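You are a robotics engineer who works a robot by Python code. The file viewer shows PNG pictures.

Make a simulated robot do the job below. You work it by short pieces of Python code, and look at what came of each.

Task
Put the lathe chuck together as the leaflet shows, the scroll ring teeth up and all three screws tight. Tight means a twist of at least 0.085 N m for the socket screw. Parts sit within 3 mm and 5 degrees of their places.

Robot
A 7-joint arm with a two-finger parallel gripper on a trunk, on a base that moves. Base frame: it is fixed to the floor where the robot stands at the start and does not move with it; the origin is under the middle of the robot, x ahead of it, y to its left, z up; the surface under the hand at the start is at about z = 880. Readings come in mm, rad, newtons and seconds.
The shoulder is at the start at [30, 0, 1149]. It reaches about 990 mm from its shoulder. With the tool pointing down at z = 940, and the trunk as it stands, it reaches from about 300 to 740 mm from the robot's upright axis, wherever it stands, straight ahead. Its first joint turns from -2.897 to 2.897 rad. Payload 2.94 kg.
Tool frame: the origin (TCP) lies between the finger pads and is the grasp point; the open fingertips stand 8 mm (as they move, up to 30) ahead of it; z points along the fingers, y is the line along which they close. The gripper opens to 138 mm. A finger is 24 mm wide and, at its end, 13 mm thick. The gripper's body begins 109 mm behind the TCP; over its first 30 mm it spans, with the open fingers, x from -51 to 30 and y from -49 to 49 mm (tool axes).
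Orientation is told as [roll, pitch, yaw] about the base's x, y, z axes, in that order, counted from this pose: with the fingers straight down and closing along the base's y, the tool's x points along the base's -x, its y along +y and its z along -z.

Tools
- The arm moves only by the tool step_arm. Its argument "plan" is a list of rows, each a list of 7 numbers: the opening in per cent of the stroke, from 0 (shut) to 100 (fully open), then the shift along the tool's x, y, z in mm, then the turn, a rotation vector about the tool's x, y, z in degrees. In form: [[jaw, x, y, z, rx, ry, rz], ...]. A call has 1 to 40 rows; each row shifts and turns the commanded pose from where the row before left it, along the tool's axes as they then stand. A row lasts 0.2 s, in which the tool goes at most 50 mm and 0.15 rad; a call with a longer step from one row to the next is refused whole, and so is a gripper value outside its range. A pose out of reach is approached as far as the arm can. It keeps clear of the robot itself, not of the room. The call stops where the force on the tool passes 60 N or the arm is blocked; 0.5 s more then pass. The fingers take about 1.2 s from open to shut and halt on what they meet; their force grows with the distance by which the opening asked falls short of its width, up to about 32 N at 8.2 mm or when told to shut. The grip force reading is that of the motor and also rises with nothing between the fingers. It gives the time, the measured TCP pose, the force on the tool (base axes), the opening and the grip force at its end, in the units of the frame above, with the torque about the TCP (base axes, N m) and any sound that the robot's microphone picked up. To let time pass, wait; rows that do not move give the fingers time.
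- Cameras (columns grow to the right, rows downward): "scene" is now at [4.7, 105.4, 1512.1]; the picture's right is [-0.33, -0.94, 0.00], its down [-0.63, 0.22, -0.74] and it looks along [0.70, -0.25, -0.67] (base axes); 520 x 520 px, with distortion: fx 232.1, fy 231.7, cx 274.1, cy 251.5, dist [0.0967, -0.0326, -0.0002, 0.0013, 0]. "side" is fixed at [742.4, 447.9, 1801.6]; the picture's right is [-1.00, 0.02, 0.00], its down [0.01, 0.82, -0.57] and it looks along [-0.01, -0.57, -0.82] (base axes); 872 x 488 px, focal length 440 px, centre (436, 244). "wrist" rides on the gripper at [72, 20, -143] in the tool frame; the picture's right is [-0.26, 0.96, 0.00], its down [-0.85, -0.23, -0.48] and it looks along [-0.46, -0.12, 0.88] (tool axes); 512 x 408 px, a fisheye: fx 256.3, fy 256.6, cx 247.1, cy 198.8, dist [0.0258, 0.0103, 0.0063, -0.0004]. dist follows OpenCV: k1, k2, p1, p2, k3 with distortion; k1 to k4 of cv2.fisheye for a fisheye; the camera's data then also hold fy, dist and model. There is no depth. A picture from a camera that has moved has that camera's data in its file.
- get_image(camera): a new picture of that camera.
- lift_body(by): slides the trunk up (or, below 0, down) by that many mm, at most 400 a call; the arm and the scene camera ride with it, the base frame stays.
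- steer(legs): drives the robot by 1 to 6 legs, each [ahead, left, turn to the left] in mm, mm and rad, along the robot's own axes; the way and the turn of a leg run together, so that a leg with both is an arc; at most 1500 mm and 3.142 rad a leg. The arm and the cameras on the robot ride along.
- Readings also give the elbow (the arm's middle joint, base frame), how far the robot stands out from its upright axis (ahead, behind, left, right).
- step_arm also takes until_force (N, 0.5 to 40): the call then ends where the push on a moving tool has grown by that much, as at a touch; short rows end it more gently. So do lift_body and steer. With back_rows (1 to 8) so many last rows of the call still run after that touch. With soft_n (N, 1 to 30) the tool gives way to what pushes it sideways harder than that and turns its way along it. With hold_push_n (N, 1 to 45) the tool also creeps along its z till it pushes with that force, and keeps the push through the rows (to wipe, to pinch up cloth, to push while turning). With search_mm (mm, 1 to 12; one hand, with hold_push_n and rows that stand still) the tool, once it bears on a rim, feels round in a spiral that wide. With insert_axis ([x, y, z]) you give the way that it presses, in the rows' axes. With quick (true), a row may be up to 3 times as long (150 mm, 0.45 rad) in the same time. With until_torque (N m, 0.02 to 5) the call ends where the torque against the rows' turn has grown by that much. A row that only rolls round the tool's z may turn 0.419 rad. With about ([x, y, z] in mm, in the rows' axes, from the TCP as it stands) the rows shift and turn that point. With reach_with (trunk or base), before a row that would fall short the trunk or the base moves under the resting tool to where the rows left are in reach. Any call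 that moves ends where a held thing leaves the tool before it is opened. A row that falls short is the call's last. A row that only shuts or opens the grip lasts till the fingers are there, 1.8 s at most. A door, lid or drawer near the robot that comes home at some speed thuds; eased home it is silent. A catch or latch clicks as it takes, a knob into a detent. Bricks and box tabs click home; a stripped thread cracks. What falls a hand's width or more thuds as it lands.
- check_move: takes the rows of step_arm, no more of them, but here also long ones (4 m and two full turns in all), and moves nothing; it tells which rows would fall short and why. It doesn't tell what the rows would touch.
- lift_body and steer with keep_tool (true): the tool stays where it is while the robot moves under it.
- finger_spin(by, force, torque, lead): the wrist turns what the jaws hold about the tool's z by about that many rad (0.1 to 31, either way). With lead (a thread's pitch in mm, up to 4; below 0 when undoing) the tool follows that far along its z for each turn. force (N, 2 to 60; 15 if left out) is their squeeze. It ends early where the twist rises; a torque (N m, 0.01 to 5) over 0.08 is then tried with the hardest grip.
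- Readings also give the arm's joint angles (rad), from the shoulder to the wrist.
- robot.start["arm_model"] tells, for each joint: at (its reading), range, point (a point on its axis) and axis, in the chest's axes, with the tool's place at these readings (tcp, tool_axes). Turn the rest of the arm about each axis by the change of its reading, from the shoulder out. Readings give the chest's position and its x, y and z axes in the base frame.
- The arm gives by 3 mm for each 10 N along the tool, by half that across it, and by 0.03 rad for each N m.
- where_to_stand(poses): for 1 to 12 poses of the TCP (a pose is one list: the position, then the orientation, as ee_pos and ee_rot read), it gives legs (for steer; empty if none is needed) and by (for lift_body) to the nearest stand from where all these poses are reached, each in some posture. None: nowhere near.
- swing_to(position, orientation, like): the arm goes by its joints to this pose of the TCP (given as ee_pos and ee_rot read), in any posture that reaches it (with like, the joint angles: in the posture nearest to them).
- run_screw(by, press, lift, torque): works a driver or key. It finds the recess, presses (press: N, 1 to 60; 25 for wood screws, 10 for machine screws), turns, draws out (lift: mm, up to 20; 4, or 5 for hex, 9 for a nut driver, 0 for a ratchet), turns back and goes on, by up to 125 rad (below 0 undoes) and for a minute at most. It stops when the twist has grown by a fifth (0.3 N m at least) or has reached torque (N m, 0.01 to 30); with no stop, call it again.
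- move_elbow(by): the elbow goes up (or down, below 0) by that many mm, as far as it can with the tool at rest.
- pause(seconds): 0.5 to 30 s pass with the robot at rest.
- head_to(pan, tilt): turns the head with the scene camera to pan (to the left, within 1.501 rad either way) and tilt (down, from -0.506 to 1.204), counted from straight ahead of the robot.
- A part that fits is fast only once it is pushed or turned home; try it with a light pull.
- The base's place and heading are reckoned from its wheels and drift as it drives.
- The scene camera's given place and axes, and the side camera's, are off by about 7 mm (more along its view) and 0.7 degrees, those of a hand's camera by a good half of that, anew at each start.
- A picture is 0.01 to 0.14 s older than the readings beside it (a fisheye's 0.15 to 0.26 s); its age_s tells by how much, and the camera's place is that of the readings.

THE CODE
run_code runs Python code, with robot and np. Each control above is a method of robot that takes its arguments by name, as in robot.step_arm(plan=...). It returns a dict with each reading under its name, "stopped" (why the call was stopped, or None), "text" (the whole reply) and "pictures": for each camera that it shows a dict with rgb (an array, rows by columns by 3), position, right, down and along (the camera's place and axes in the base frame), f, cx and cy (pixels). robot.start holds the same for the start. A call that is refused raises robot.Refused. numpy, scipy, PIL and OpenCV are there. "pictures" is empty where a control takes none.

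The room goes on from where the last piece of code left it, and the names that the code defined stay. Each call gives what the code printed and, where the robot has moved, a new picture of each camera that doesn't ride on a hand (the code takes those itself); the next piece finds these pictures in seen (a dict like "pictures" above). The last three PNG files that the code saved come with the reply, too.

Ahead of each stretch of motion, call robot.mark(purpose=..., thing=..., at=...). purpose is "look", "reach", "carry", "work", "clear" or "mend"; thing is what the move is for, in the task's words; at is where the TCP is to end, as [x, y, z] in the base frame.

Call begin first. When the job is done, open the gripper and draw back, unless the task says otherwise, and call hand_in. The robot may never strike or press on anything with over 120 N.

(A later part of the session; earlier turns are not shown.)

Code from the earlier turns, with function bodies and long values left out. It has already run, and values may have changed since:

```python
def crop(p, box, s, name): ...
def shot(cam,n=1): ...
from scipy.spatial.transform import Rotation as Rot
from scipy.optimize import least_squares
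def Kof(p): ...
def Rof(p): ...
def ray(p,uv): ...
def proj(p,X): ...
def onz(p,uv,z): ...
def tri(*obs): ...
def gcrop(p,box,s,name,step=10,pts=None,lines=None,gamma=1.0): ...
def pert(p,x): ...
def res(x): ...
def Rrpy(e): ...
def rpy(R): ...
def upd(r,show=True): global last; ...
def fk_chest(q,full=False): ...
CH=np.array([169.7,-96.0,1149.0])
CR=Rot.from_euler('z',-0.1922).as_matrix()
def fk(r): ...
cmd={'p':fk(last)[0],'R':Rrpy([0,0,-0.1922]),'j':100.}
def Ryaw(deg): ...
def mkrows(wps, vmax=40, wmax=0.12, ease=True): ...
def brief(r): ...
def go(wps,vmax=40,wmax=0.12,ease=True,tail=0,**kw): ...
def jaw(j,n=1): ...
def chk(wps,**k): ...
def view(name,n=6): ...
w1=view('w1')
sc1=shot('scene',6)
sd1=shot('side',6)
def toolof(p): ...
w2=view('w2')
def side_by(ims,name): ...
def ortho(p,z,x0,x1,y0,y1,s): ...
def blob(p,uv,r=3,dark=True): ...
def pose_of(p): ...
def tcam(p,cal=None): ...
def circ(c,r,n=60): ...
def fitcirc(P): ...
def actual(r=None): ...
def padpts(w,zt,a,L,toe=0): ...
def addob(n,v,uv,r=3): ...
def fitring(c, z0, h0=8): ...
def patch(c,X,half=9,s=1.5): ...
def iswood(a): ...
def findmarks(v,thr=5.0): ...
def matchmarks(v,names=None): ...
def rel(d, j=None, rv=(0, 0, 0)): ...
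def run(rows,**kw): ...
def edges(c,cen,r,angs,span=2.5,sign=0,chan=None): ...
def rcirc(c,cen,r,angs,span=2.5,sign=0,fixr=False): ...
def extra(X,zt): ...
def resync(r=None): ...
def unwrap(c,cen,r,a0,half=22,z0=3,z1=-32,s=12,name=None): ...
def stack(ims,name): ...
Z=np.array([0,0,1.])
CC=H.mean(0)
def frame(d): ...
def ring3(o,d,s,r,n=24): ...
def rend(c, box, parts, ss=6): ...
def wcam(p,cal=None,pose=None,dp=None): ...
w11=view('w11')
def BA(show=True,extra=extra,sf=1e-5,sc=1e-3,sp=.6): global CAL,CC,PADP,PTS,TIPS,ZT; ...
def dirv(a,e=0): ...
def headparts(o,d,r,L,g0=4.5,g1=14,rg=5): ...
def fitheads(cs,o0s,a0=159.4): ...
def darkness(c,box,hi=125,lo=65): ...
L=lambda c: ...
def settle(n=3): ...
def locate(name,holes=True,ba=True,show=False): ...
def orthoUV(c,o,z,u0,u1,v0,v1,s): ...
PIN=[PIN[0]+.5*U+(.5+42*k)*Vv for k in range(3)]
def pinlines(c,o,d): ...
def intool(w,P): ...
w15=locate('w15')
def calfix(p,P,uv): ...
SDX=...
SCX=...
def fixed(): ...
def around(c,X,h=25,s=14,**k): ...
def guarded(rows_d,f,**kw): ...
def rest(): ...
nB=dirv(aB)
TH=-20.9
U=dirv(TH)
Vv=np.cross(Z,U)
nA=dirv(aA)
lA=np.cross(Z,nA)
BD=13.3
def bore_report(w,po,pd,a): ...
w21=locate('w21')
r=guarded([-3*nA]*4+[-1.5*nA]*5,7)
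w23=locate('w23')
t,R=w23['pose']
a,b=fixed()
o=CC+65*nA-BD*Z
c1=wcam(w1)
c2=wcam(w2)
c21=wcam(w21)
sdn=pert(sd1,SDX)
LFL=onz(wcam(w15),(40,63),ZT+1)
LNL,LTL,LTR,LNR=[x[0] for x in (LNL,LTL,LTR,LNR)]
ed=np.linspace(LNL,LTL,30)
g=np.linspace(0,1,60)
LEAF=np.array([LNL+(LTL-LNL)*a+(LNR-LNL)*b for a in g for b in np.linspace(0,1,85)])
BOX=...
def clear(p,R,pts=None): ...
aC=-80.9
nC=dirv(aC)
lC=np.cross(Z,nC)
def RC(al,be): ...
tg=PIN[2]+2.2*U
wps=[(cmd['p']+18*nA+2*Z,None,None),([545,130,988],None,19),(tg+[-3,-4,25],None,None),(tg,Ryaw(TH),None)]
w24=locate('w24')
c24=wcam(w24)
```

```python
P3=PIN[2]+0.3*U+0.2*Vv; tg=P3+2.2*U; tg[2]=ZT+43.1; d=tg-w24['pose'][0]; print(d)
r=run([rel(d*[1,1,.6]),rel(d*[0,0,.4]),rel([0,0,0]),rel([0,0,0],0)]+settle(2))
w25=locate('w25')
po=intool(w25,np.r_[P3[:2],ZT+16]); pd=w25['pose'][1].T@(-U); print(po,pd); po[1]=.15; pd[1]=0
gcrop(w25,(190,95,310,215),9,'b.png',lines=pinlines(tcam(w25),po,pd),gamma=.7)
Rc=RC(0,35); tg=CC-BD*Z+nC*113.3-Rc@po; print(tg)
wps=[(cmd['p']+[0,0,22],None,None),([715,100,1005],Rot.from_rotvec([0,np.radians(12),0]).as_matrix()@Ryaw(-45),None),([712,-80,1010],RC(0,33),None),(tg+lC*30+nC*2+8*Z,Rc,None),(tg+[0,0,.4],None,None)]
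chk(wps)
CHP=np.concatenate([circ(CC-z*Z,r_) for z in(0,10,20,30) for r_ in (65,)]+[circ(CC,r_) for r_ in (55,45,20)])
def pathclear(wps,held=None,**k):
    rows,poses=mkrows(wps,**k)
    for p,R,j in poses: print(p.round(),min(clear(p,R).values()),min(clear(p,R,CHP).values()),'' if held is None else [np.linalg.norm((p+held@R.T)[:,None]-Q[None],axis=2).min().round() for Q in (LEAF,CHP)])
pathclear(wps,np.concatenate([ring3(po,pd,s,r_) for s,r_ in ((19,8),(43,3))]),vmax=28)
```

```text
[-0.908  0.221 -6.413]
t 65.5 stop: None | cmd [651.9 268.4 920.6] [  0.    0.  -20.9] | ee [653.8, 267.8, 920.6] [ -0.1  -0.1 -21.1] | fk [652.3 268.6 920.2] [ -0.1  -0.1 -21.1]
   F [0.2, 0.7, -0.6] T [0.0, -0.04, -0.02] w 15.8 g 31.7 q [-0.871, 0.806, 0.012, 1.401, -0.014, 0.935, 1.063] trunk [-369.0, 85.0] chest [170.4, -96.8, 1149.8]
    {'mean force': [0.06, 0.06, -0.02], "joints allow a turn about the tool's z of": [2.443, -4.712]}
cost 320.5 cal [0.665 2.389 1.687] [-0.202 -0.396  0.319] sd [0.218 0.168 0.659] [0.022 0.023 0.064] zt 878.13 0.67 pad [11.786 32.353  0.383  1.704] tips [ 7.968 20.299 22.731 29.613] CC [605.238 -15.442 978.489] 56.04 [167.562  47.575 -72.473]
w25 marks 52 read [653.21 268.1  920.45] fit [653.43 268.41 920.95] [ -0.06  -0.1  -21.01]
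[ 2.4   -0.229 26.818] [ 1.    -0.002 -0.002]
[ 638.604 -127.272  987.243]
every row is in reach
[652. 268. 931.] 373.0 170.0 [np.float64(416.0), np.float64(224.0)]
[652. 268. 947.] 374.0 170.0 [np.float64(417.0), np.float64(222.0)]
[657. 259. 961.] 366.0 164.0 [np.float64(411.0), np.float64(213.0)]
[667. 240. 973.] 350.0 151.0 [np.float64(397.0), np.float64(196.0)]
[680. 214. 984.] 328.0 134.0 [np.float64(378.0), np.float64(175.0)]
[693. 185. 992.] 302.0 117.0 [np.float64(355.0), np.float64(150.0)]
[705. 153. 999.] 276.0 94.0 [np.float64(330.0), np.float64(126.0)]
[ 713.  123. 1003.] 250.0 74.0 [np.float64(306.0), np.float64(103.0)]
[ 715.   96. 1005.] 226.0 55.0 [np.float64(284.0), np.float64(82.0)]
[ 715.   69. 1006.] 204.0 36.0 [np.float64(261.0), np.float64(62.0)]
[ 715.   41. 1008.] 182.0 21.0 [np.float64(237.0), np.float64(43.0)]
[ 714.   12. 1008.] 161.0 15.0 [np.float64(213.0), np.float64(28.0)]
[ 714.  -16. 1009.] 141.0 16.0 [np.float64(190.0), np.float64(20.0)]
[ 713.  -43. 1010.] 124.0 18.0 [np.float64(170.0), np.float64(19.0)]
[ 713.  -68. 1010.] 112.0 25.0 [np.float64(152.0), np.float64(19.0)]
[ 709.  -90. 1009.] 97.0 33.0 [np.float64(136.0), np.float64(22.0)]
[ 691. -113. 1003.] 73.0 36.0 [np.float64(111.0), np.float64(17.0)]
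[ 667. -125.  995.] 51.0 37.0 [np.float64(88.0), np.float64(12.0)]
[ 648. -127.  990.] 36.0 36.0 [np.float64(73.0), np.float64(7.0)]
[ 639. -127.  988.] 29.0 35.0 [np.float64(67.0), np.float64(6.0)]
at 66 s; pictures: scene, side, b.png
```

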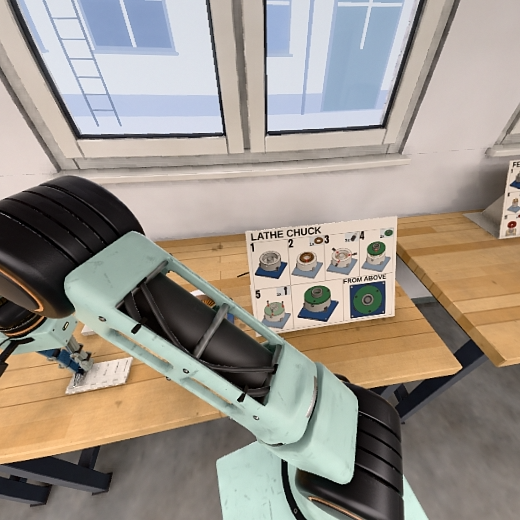

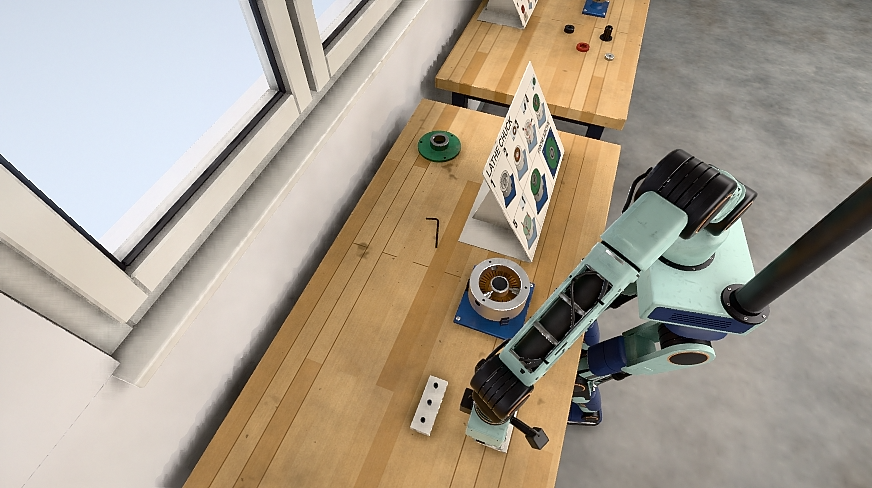

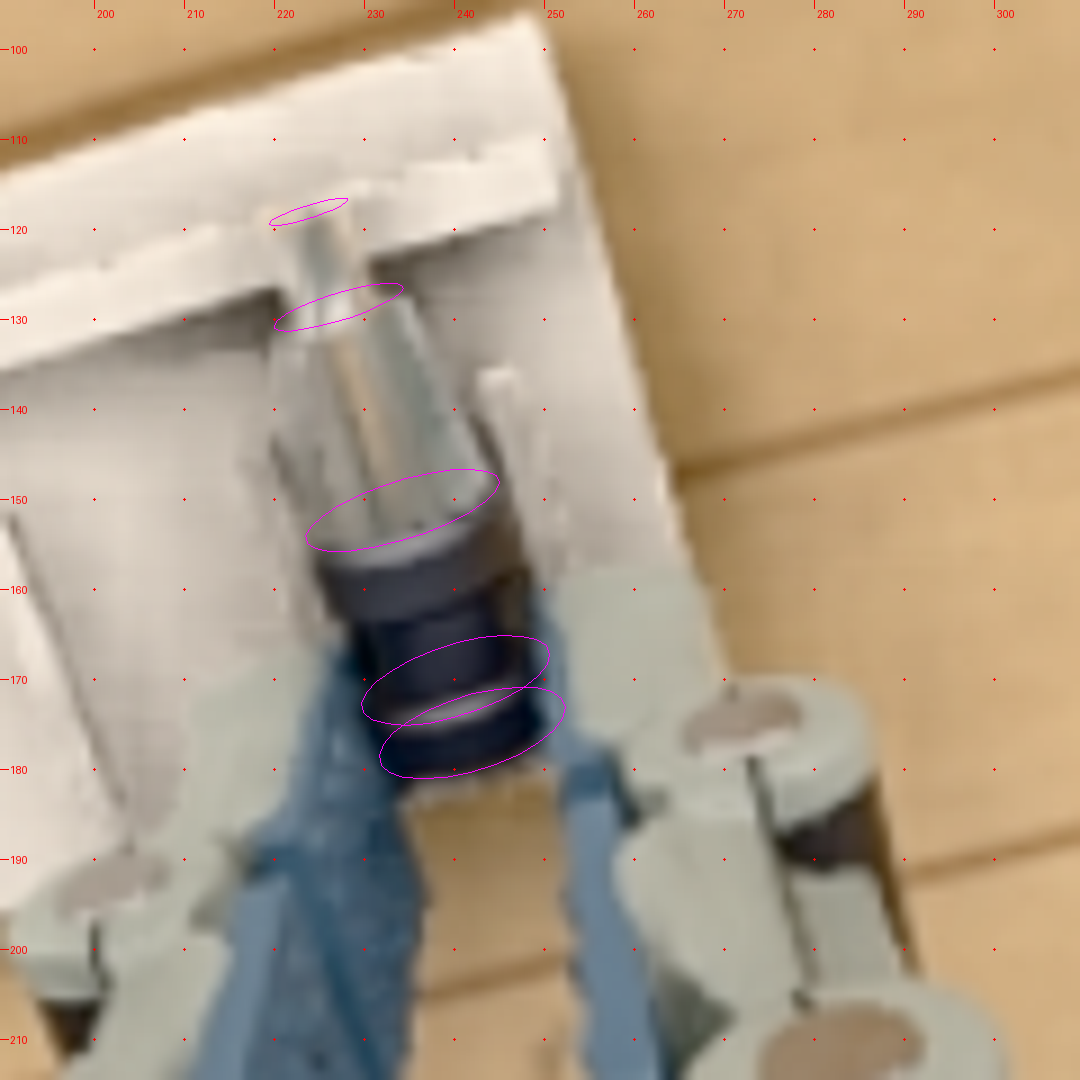

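```python
wps=[(cmd['p']+[0,0,22],None,None),([722,100,1005],Rot.from_rotvec([0,np.radians(12),0]).as_matrix()@Ryaw(-45),None),([722,-80,1012],RC(0,33),None),(tg+lC*32+nC*4+10*Z,Rc,None),(tg+nC*1+[0,0,.3],None,None)]
robot.mark(purpose='carry',thing='third pinion',at=[float(v) for v in tg-nC*37])
go(wps,vmax=24,tail=3)
w26=locate('w26'); c26=wcam(w26); o,d=bore_report(w26,po,pd,aC)
gcrop(w26,(0,0,512,408),2.5,'a.png',step=50)
gcrop(w26,(170,75,290,195),9,'b.png',lines=pinlines(tcam(w26),po,pd),gamma=.8)
a,b=fixed(); side_by([around(a,o+20*d,lines=pinlines(a,o,d)),around(b,o+20*d,lines=pinlines(b,o,d))],'c.png')
```

```text
t 70.8 stop: None | cmd [ 638.8 -128.3  987.5] [-35.    0.  -80.9] | ee [639.3, -132.1, 988.7] [-35.   -0.1 -81.1] | fk [ 637.8 -130.   986.9] [-35.1   0.  -81.1]
   F [0.3, 0.3, -0.2] T [0.02, 0.02, 0.01] w 15.8 g 31.3 q [-0.36, 0.82, -0.284, 1.353, 0.065, 1.592, 1.304] trunk [-369.0, 85.0] chest [170.4, -96.8, 1149.8]
    {'mean force': [-0.08, -0.21, -0.24], "joints allow a turn about the tool's z of": [2.269, -5.061]}
cost 328.7 cal [0.764 2.532 1.053] [-0.201 -0.395  0.371] sd [0.188 0.151 0.539] [0.022 0.023 0.056] zt 878.88 0.55 pad [11.804 32.541  0.586  1.711] tips [ 7.763 20.034 22.478 29.363] CC [604.987 -15.325 979.154] 56.04 [167.501  47.533 -72.525]
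w26 marks (16, 'C') read [ 638.53 -131.09  988.07] fit [ 639.27 -131.37  987.58] [-35.1    0.01 -81.14]
rear r 117.53 lat 0.21 z -0.30
collar r 98.23 lat 0.31 z -0.27
tip r 74.23 lat 0.44 z -0.23
at 71 s; pictures: scene, side, a.png, b.png, c.png
```

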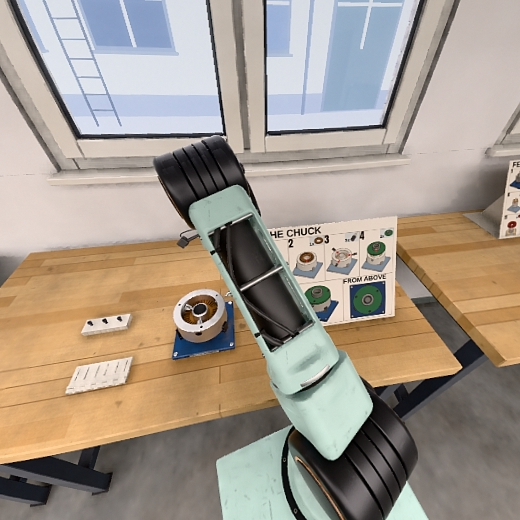

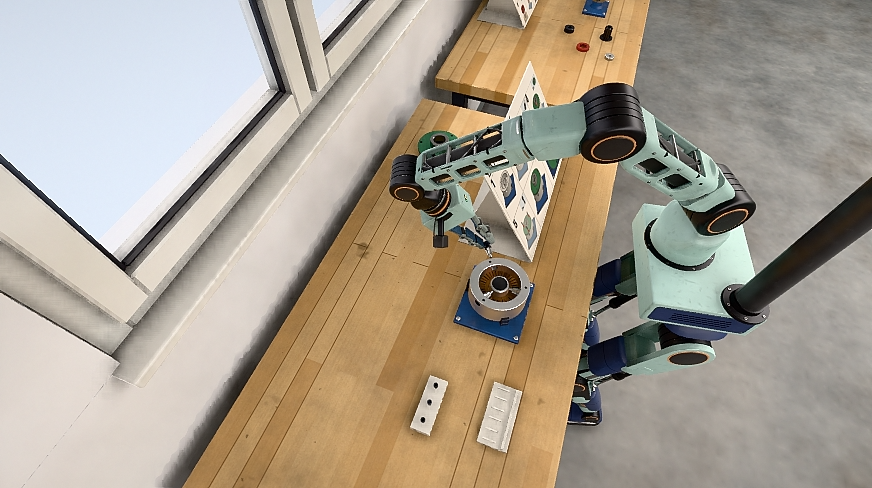

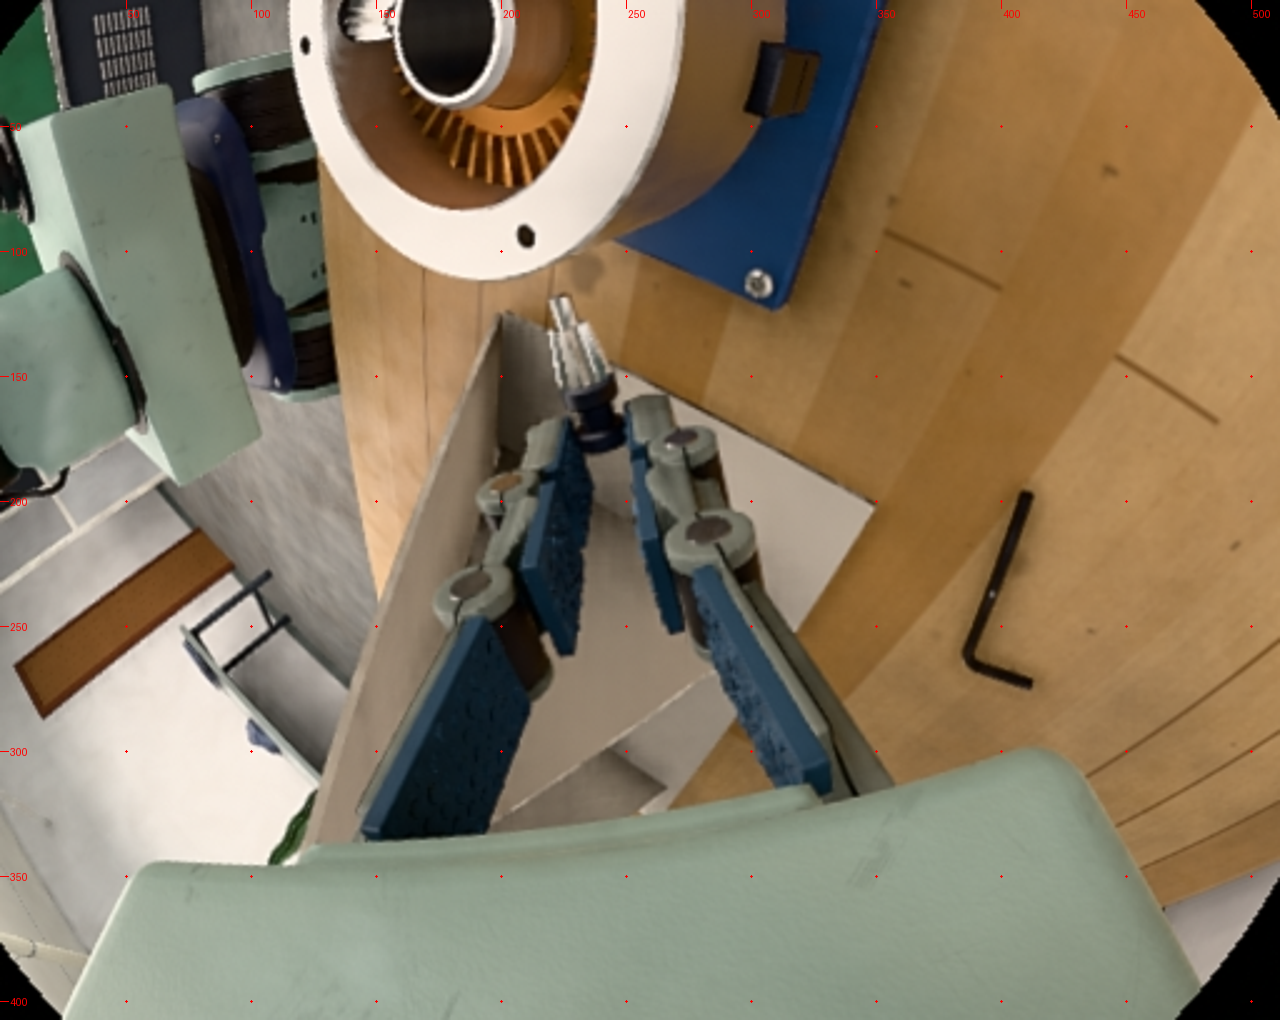

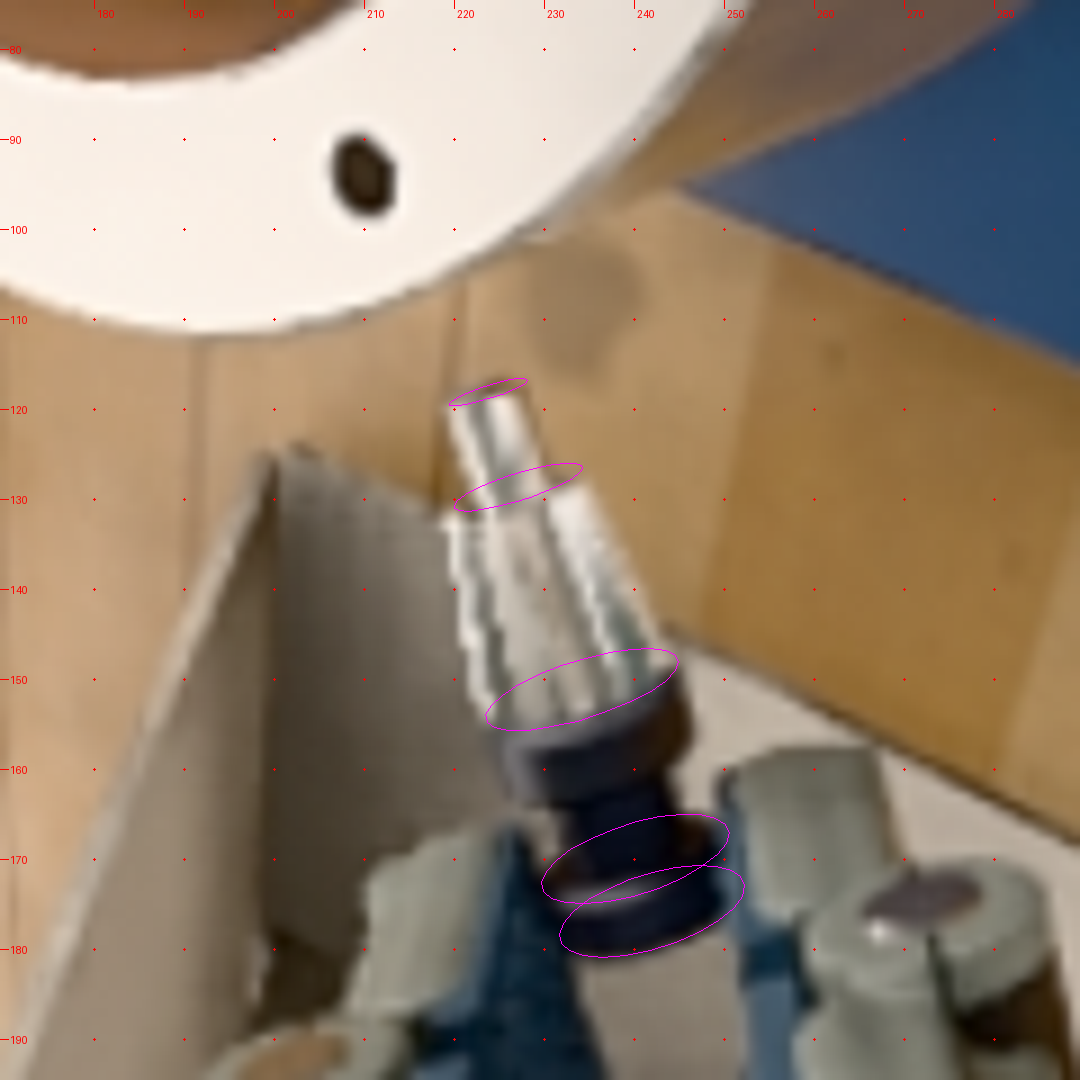

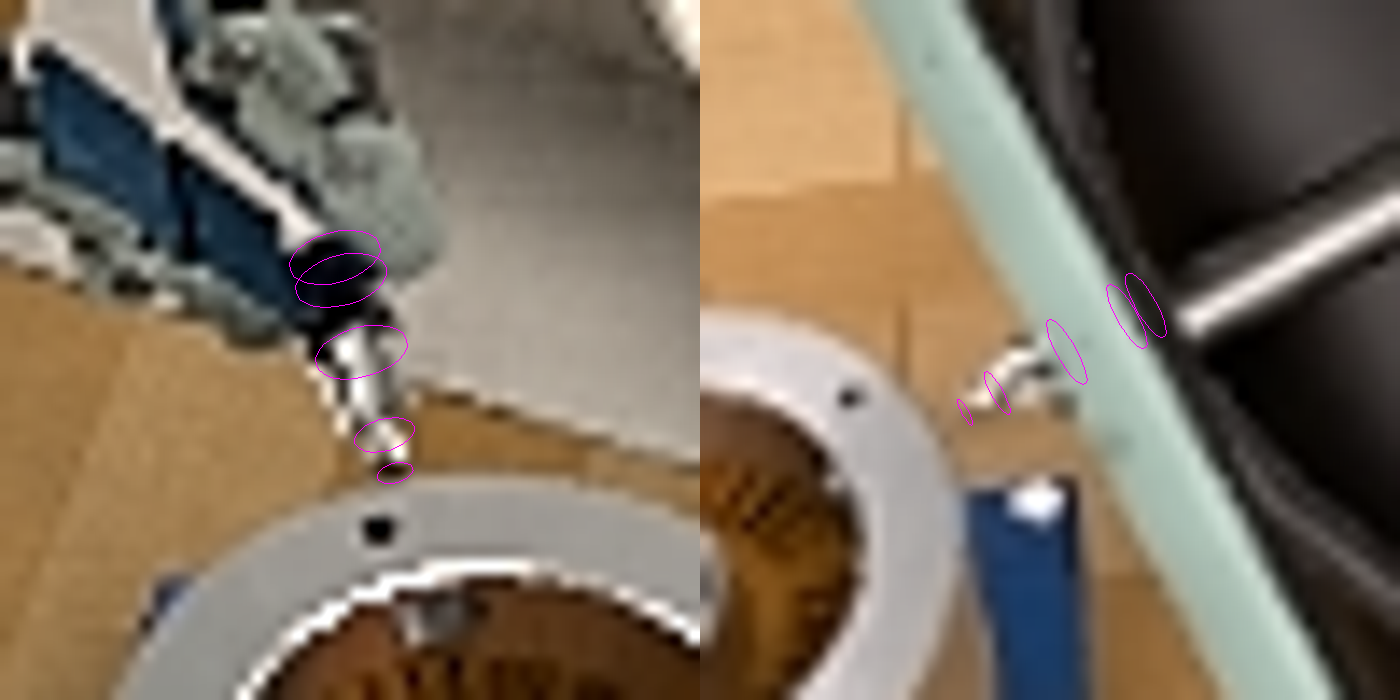

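```python
po=intool(w25,np.r_[P3[:2],ZT+16]); po[1]=.1; po[0]=2.2; o,d=bore_report(w26,po,pd,aC)
e=o+19*d-(CC-BD*Z); corr=-(e@lC)*lC-e[2]*Z
r=guarded([-4*nC+corr]+[-4*nC]*5+[-2*nC]*8+[-1*nC],5); rest()
w27=locate('w27'); o,d=bore_report(w27,po,pd,aC)
gcrop(w27,(160,60,300,200),8,'b.png',lines=pinlines(tcam(w27),po,pd),gamma=.8)
```

```text
rear r 117.73 lat 0.57 z 0.31
collar r 98.44 lat 0.68 z 0.34
tip r 74.44 lat 0.80 z 0.38
t 74.0 stop: None | cmd [631.6 -87.9 987.2] [-35.    0.  -80.9] | ee [631.2, -89.4, 987.4] [-35.   -0.1 -81. ] | fk [631.1 -88.4 986.5] [-35.1  -0.1 -80.9]
   F [-1.4, -1.9, -0.4] T [-0.02, 0.0, 0.07] w 15.8 g 32.0 q [-0.424, 0.803, -0.265, 1.382, 0.089, 1.585, 1.372] trunk [-369.0, 85.0] chest [170.2, -96.9, 1149.8]
    {"joints allow a turn about the tool's z of": [2.269, -5.236]}
mean F [-1.7, -2.32, -0.13] T [-0.07, 0.07, 0.1] w 15.8
cost 332.2 cal [0.727 2.544 0.988] [-0.2   -0.391  0.371] sd [0.176 0.146 0.491] [0.021 0.022 0.053] zt 879.01 0.51 pad [11.8   32.577  0.579  1.698] tips [ 7.716 19.957 22.4   29.262] CC [604.992 -15.256 979.244] 56.03 [167.5    47.537 -72.528]
w27 marks (15, 'A') read [631.5  -88.32 987.24] fit [631.8  -88.75 987.14] [-35.09  -0.06 -81.02]
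rear r 74.60 lat -0.08 z -0.24
collar r 55.30 lat -0.02 z -0.23
tip r 31.30 lat 0.05 z -0.22
at 75 s; pictures: scene, side, b.png
```

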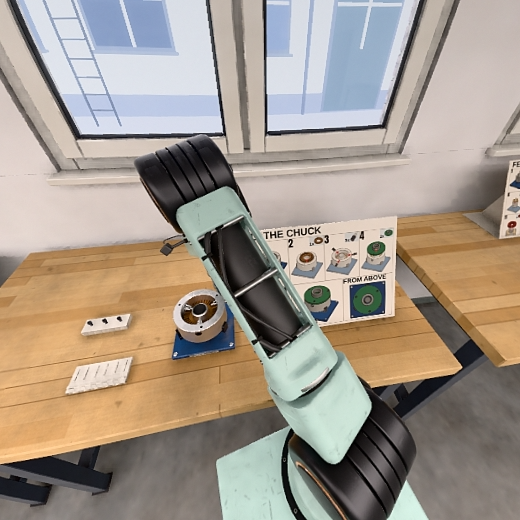

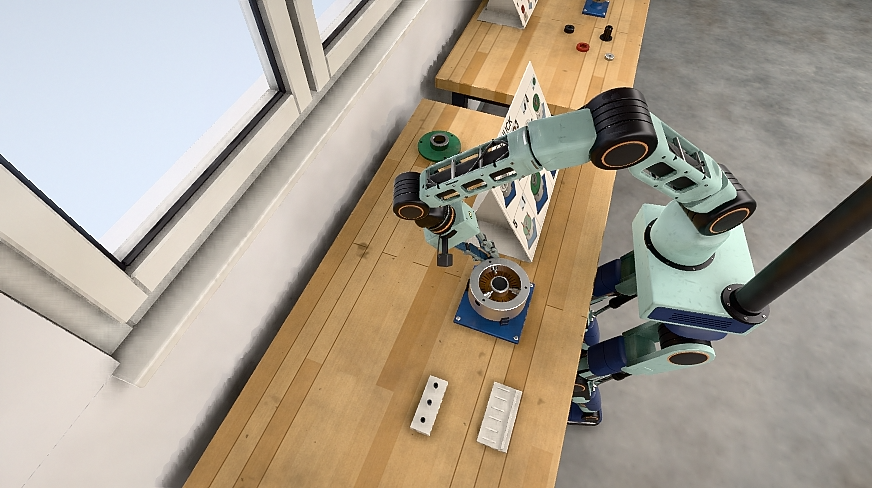

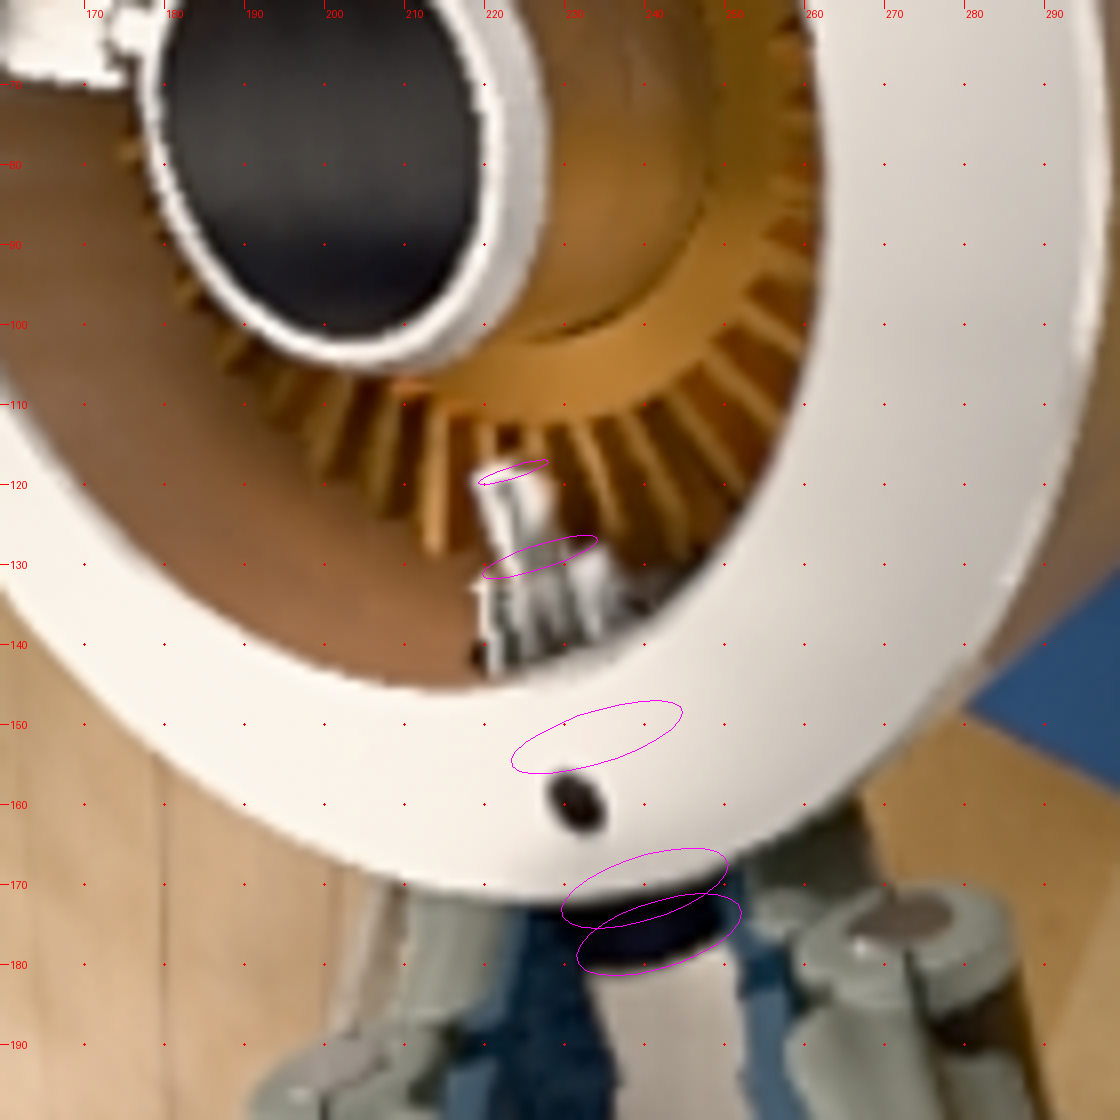

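```python
tz=cmd['R'][:,2]
r=run([rel(0.5*nC-0.4*lC),rel([0,0,0],17)])
robot.mark(purpose='reach',thing='third pinion',at=[float(v) for v in cmd['p']+14*nC+5*tz])
r=run([rel(4*nC+1*tz),rel(6*nC+2.5*tz),rel(4*nC+1.5*tz),rel([0,0,0]),rel([0,0,0],0)])
assert r['width']<2
robot.mark(purpose='work',thing='third pinion',at=[float(v) for v in cmd['p']-15*nC])
r=guarded([-3*nC]*4+[-1.5*nC]*5,7); rest()
w28=locate('w28'); t,R=w28['pose']; print((t-CC)@nC-12); c28=wcam(w28)
LL=lambda c:sum([pinlines(c,CC+65*n-BD*Z,-n)[2:] for n in (nA,nB,nC)],[])
gcrop(w28,(120,0,320,200),6,'b.png',gamma=.8,lines=LL(c28))
a,b=fixed(); side_by([around(a,CC-10*Z,35,10,lines=LL(a)),around(b,CC-10*Z,35,10,lines=LL(b))],'c.png')
sdn=pert(sd1,SDX); hc=onz(sdn,[blob(sd1,u,2) for u in [(420.4,141.3),(451.4,135),(444.3,157)]],ZT+6); print(hc,hc.mean(0),np.linalg.norm(hc-hc.mean(0),axis=1),np.degrees(np.arctan2(*(hc-hc.mean(0))[:,[1,0]].T)))
CV=hc.mean(0); gcrop(sd1,(410,120,470,170),16,'a.png',lines=[proj(sdn,circ(CV+z*Z,r_)) for z,r_ in ((0,65),(-6,65),(0,27),(26,27))])
```

```text
t 75.3 stop: None | cmd [631.3 -88.4 987.2] [-35.    0.  -80.9] | ee [633.2, -90.0, 987.7] [-35.   -0.1 -81. ] | fk [632.3 -89.1 986.7] [-35.   -0.1 -81. ]
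   F [-1.0, -1.1, -0.3] T [0.03, 0.05, 0.05] w 23.3 g 0.1 q [-0.422, 0.805, -0.265, 1.377, 0.089, 1.587, 1.372] trunk [-369.0, 85.0] chest [170.4, -96.8, 1149.8]
    {"joints allow a turn about the tool's z of": [2.269, -5.236]}
t 76.9 stop: None | cmd [ 630.7 -102.7  983.1] [-35.    0.  -80.9] | ee [631.6, -105.8, 983.7] [-35.   -0.1 -81. ] | fk [ 631.  -103.   982.3] [-35.1   0.  -81. ]
   F [0.2, -0.3, 0.1] T [-0.05, 0.0, -0.01] w 0.0 g 25.5 q [-0.403, 0.808, -0.272, 1.388, 0.082, 1.573, 1.347] trunk [-369.0, 85.0] chest [170.4, -96.8, 1149.8]
    {'mean force': [0.01, -0.06, -0.17], "joints allow a turn about the tool's z of": [2.269, -5.061]}
t 79.4 stop: stopped in row 9: the force on the tool changed by as much as was asked; the commanded pose now lies on the row's line, as far along as the tool got | cmd [628.2 -87.1 983.1] [-35.    0.  -80.9] | ee [630.3, -88.7, 983.1] [-35.   -0.5 -81. ] | fk [628.9 -88.4 981.4] [-35.   -0.4 -80.8]
   F [0.3, -1.4, -0.2] T [0.01, 0.02, 0.01] w 0.0 g 25.9 q [-0.428, 0.803, -0.265, 1.398, 0.087, 1.567, 1.375] trunk [-369.0, 85.0] chest [170.4, -96.8, 1149.8]
    {"joints allow a turn about the tool's z of": [2.269, -5.236], 'stopped in row 9': "the force on the tool changed by as much as was asked; the commanded pose now lies on the row's line, as far along as the tool got"}
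mean F [0.24, -1.34, 0.05] T [0.0, 0.04, -0.02] w 0.0
cost 335.0 cal [0.673 2.542 1.007] [-0.2   -0.387  0.367] sd [0.168 0.143 0.463] [0.021 0.022 0.052] zt 879.07 0.48 pad [11.792 32.589  0.542  1.684] tips [ 7.693 19.909 22.349 29.187] CC [605.024 -15.185 979.256] 56.01 [167.494  47.543 -72.524]
w28 marks ((16, 'A'), 'C') read [629.66 -88.09 982.15] fit [629.8  -88.7  982.06] [-35.02  -0.34 -80.97]
64.5116053710341
[[ 784.796 -560.417  885.067]
 [ 689.909 -587.55   885.067]
 [ 713.519 -491.841  885.067]] [ 729.408 -546.603  885.067] [57.085 56.894 57.02 ] [ -14.004 -133.968  106.18 ]
at 80 s; pictures: scene, side, b.png, c.png, a.png
```

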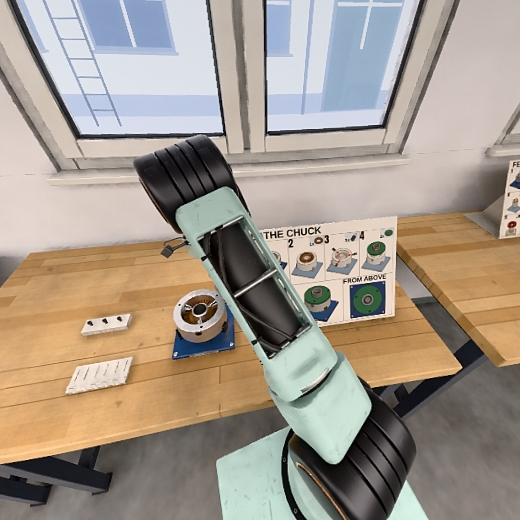

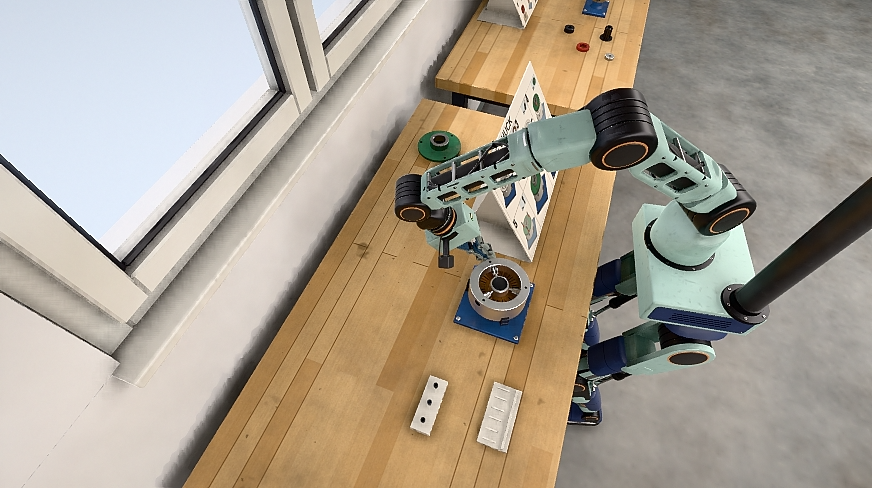

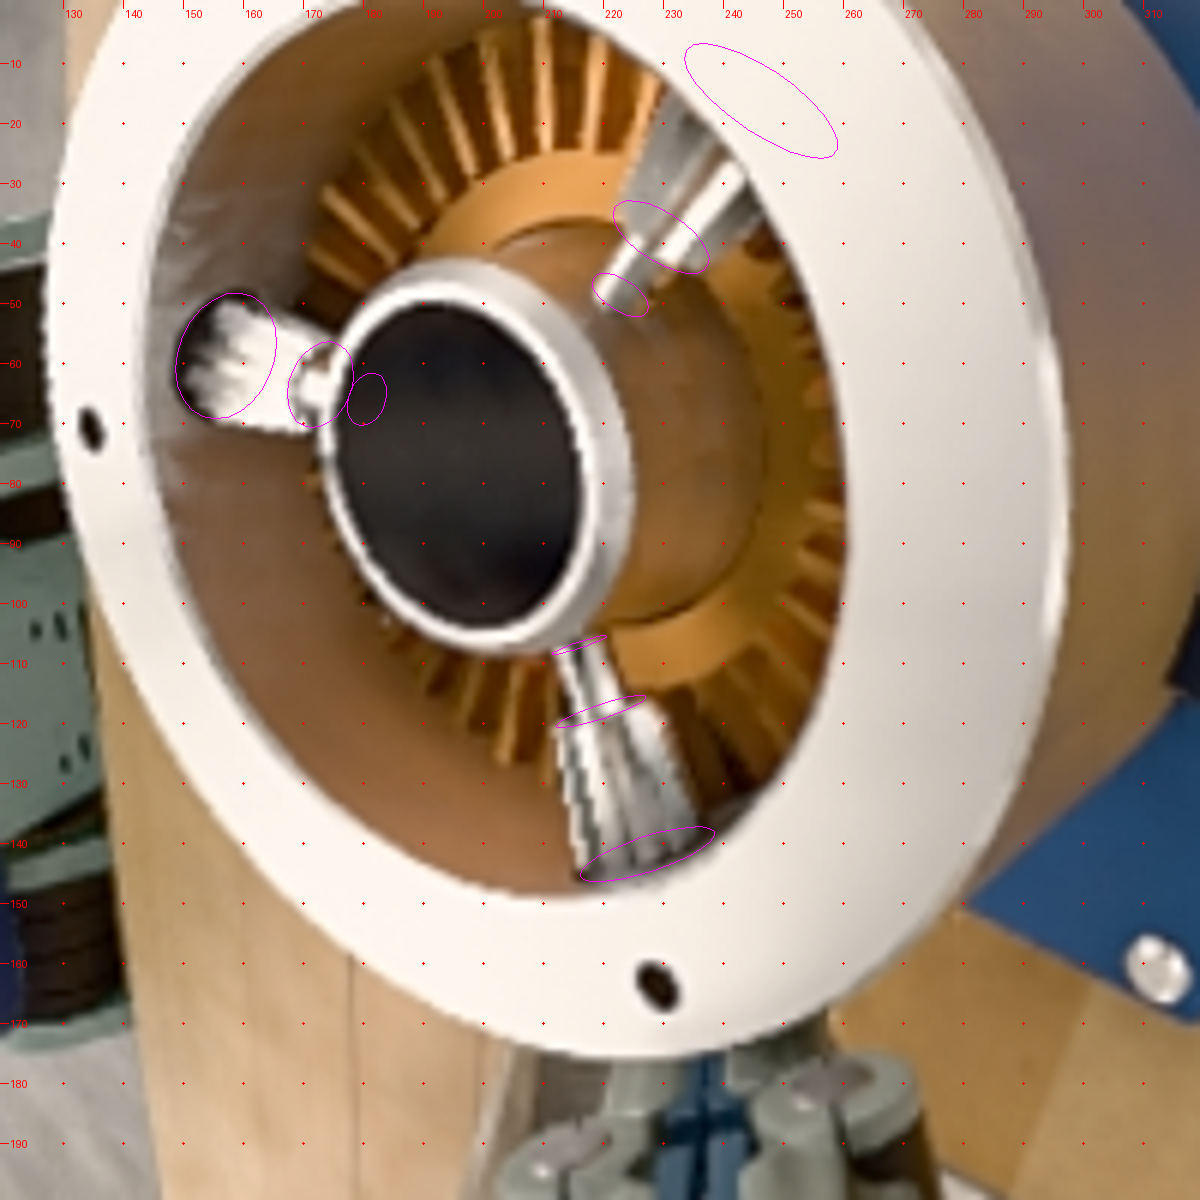

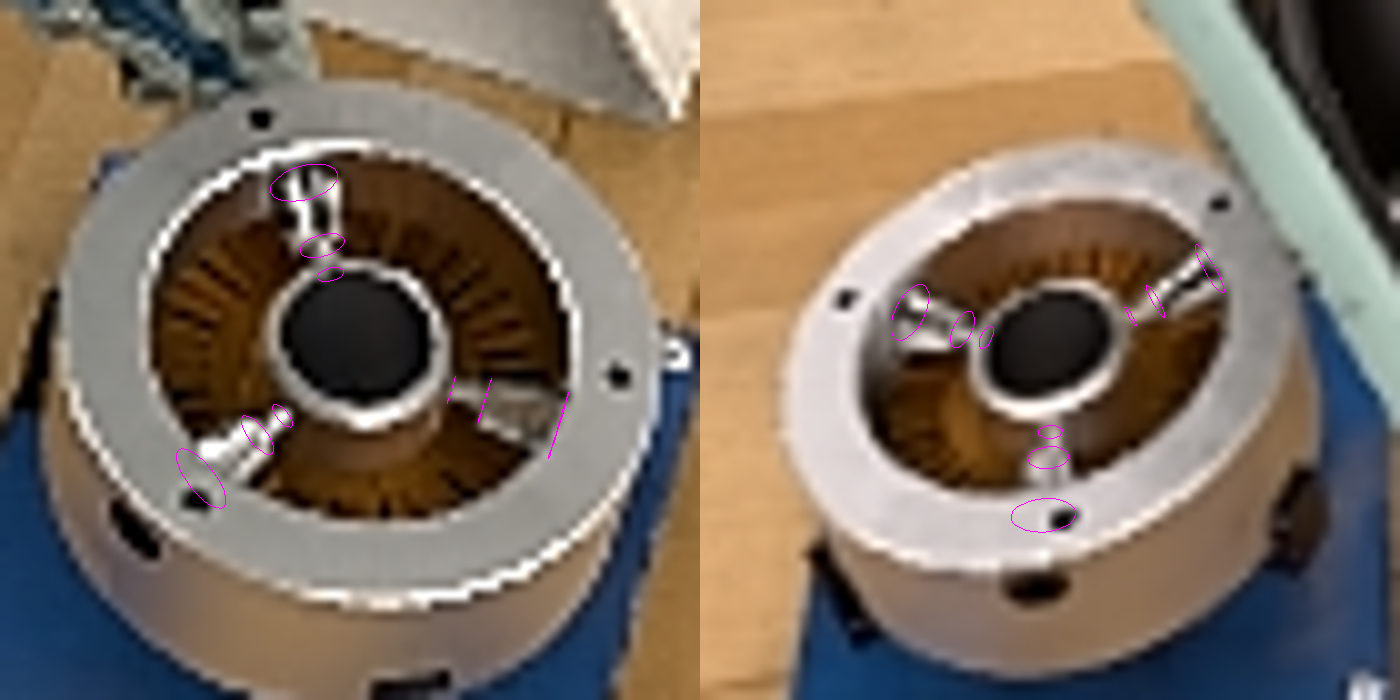

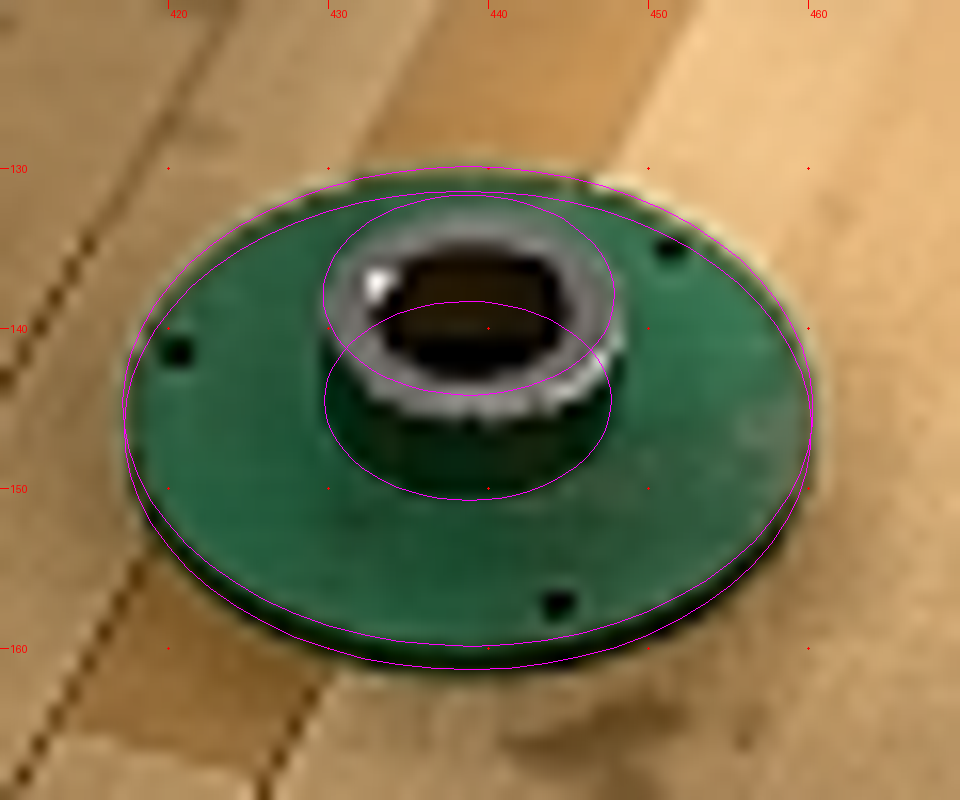

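```python
c11=wcam(w11); print(tri((sdn,(439,139)),(c11,(38,365))))
def ik(p,R,q0):
    def res(q):
        a,B=fk_chest(q); return np.r_[CH+CR@a-p,300*Rot.from_matrix(CR@B@R.T).as_rotvec(),3*(q-q0)]
    return least_squares(res,q0).x
def armclear(q):
    _,_,P=fk_chest(q,True); P=CH+P@CR.T; segs=np.concatenate([np.linspace(P[i],P[j],20) for i,j in((1,3),(3,4),(4,5))])
    return np.linalg.norm(segs[:,None]-LEAF[None,-400:],axis=2).min().round(),P[3].round()
CV=np.array([729,-541,ZT+8]); Rh=Ryaw(-57)
wps=[(cmd['p']+12*nC-22*tz,None,None),([735,-140,1020],RC(0,22),25),([785,-260,1020],Ryaw(-68),55),(CV+[8,25,125],Rh,62),(CV+[0,0,100],None,None)]
chk(wps); rows,poses=mkrows(wps,vmax=35); q=np.array(last['joint angles'])
for p,R,j in poses+[(CV+[0,0,30],Rh,60)]:
    q=ik(p,R,q); print(p.round(),clear(p,R),min(clear(p,R,CHP).values()),armclear(q),q.round(2))
gcrop(w11,(10,330,70,385),14,'a.png',lines=[proj(c11,circ(CV+z*Z,r_)) for z,r_ in ((0,65),(20,27))])
```

```text
(array([ 724.689, -547.651,  908.171]), [4.47, 4.47])
every row is in reach
[635. -92. 993.] {'bodyfull': 48.0, 'green': 63.0, 'black': 68.0, 'link': 54.0, 'fing': 46.0, 'cam': 141.0, 'wrist': 81.0} 0.0 (np.float64(181.0), array([ 476.,  -48., 1376.])) [-0.42  0.8  -0.27  1.36  0.09  1.6   1.36]
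[ 652. -102. 1005.] {'bodyfull': 48.0, 'green': 60.0, 'black': 71.0, 'link': 51.0, 'fing': 49.0, 'cam': 137.0, 'wrist': 89.0} 13.0 (np.float64(187.0), array([ 479.,  -54., 1373.])) [-0.39  0.81 -0.27  1.3   0.08  1.63  1.35]
[ 685. -114. 1014.] {'bodyfull': 60.0, 'green': 66.0, 'black': 84.0, 'link': 60.0, 'fing': 69.0, 'cam': 139.0, 'wrist': 106.0} 39.0 (np.float64(195.0), array([ 485.,  -63., 1367.])) [-0.36  0.83 -0.27  1.2   0.09  1.63  1.32]
[ 719. -129. 1019.] {'bodyfull': 81.0, 'green': 82.0, 'black': 105.0, 'link': 77.0, 'fing': 95.0, 'cam': 147.0, 'wrist': 124.0} 66.0 (np.float64(199.0), array([ 494.,  -74., 1357.])) [-0.32  0.87 -0.27  1.09  0.1   1.63  1.3 ]
[ 741. -147. 1020.] {'bodyfull': 91.0, 'green': 91.0, 'black': 116.0, 'link': 86.0, 'fing': 107.0, 'cam': 146.0, 'wrist': 130.0} 93.0 (np.float64(198.0), array([ 494.,  -84., 1357.])) [-0.28  0.87 -0.27  1.06  0.11  1.57  1.25]
[ 760. -175. 1020.] {'bodyfull': 91.0, 'green': 91.0, 'black': 128.0, 'link': 88.0, 'fing': 115.0, 'cam': 138.0, 'wrist': 125.0} 127.0 (np.float64(196.0), array([ 489.,  -99., 1365.])) [-0.23  0.84 -0.26  1.09  0.11  1.47  1.15]
[ 775. -210. 1020.] {'bodyfull': 91.0, 'green': 91.0, 'black': 145.0, 'link': 96.0, 'fing': 128.0, 'cam': 128.0, 'wrist': 114.0} 166.0 (np.float64(194.0), array([ 483., -118., 1373.])) [-0.16  0.81 -0.25  1.12  0.12  1.36  1.03]
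[ 784. -245. 1020.] {'bodyfull': 100.0, 'green': 100.0, 'black': 159.0, 'link': 108.0, 'fing': 144.0, 'cam': 107.0, 'wrist': 110.0} 202.0 (np.float64(196.0), array([ 473., -138., 1383.])) [-0.09  0.77 -0.23  1.17  0.14  1.25  0.89]
[ 785. -278. 1020.] {'bodyfull': 109.0, 'green': 109.0, 'black': 168.0, 'link': 118.0, 'fing': 155.0, 'cam': 93.0, 'wrist': 114.0} 228.0 (np.float64(198.0), array([ 468., -156., 1385.])) [-0.02  0.77 -0.21  1.18  0.16  1.21  0.79]
[ 782. -313. 1020.] {'bodyfull': 119.0, 'green': 119.0, 'black': 179.0, 'link': 128.0, 'fing': 163.0, 'cam': 97.0, 'wrist': 123.0} 246.0 (np.float64(199.0), array([ 470., -174., 1377.])) [ 0.04  0.79 -0.21  1.13  0.16  1.23  0.71]
[ 776. -349. 1019.] {'bodyfull': 127.0, 'green': 127.0, 'black': 188.0, 'link': 137.0, 'fing': 171.0, 'cam': 103.0, 'wrist': 130.0} 267.0 (np.float64(199.0), array([ 471., -193., 1369.])) [ 0.11  0.82 -0.2   1.08  0.16  1.25  0.63]
[ 770. -385. 1019.] {'bodyfull': 134.0, 'green': 134.0, 'black': 195.0, 'link': 144.0, 'fing': 177.0, 'cam': 108.0, 'wrist': 136.0} 289.0 (np.float64(197.0), array([ 471., -212., 1360.])) [ 0.17  0.85 -0.2   1.02  0.16  1.28  0.56]
[ 762. -420. 1018.] {'bodyfull': 140.0, 'green': 140.0, 'black': 202.0, 'link': 150.0, 'fing': 182.0, 'cam': 111.0, 'wrist': 140.0} 311.0 (np.float64(194.0), array([ 471., -232., 1349.])) [ 0.23  0.89 -0.2   0.96  0.16  1.3   0.48]
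[ 753. -454. 1016.] {'bodyfull': 145.0, 'green': 145.0, 'black': 207.0, 'link': 155.0, 'fing': 187.0, 'cam': 114.0, 'wrist': 144.0} 332.0 (np.float64(189.0), array([ 470., -252., 1336.])) [ 0.29  0.93 -0.19  0.88  0.16  1.34  0.41]
[ 745. -486. 1014.] {'bodyfull': 149.0, 'green': 149.0, 'black': 212.0, 'link': 160.0, 'fing': 192.0, 'cam': 116.0, 'wrist': 147.0} 354.0 (np.float64(182.0), array([ 469., -271., 1320.])) [ 0.35  0.98 -0.19  0.79  0.16  1.38  0.34]
[ 737. -515. 1012.] {'bodyfull': 152.0, 'green': 152.0, 'black': 216.0, 'link': 164.0, 'fing': 196.0, 'cam': 118.0, 'wrist': 150.0} 375.0 (np.float64(172.0), array([ 467., -290., 1302.])) [ 0.4   1.04 -0.18  0.68  0.16  1.42  0.29]
[ 732. -533.  997.] {'bodyfull': 154.0, 'green': 154.0, 'black': 217.0, 'link': 168.0, 'fing': 204.0, 'cam': 119.0, 'wrist': 147.0} 383.0 (np.float64(157.0), array([ 467., -302., 1286.])) [ 0.43  1.09 -0.18  0.64  0.16  1.43  0.26]
[ 729. -541.  987.] {'bodyfull': 154.0, 'green': 154.0, 'black': 217.0, 'link': 170.0, 'fing': 209.0, 'cam': 119.0, 'wrist': 146.0} 386.0 (np.float64(149.0), array([ 467., -308., 1279.])) [ 0.45  1.11 -0.18  0.62  0.16  1.42  0.25]
[ 729. -541.  917.] {'bodyfull': 162.0, 'green': 162.0, 'black': 223.0, 'link': 200.0, 'fing': 244.0, 'cam': 124.0, 'wrist': 144.0} 367.0 (np.float64(109.0), array([ 473., -310., 1259.])) [ 0.44  1.17 -0.17  0.71  0.17  1.27  0.24]
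at 80 s; pictures: scene, side, a.png
```

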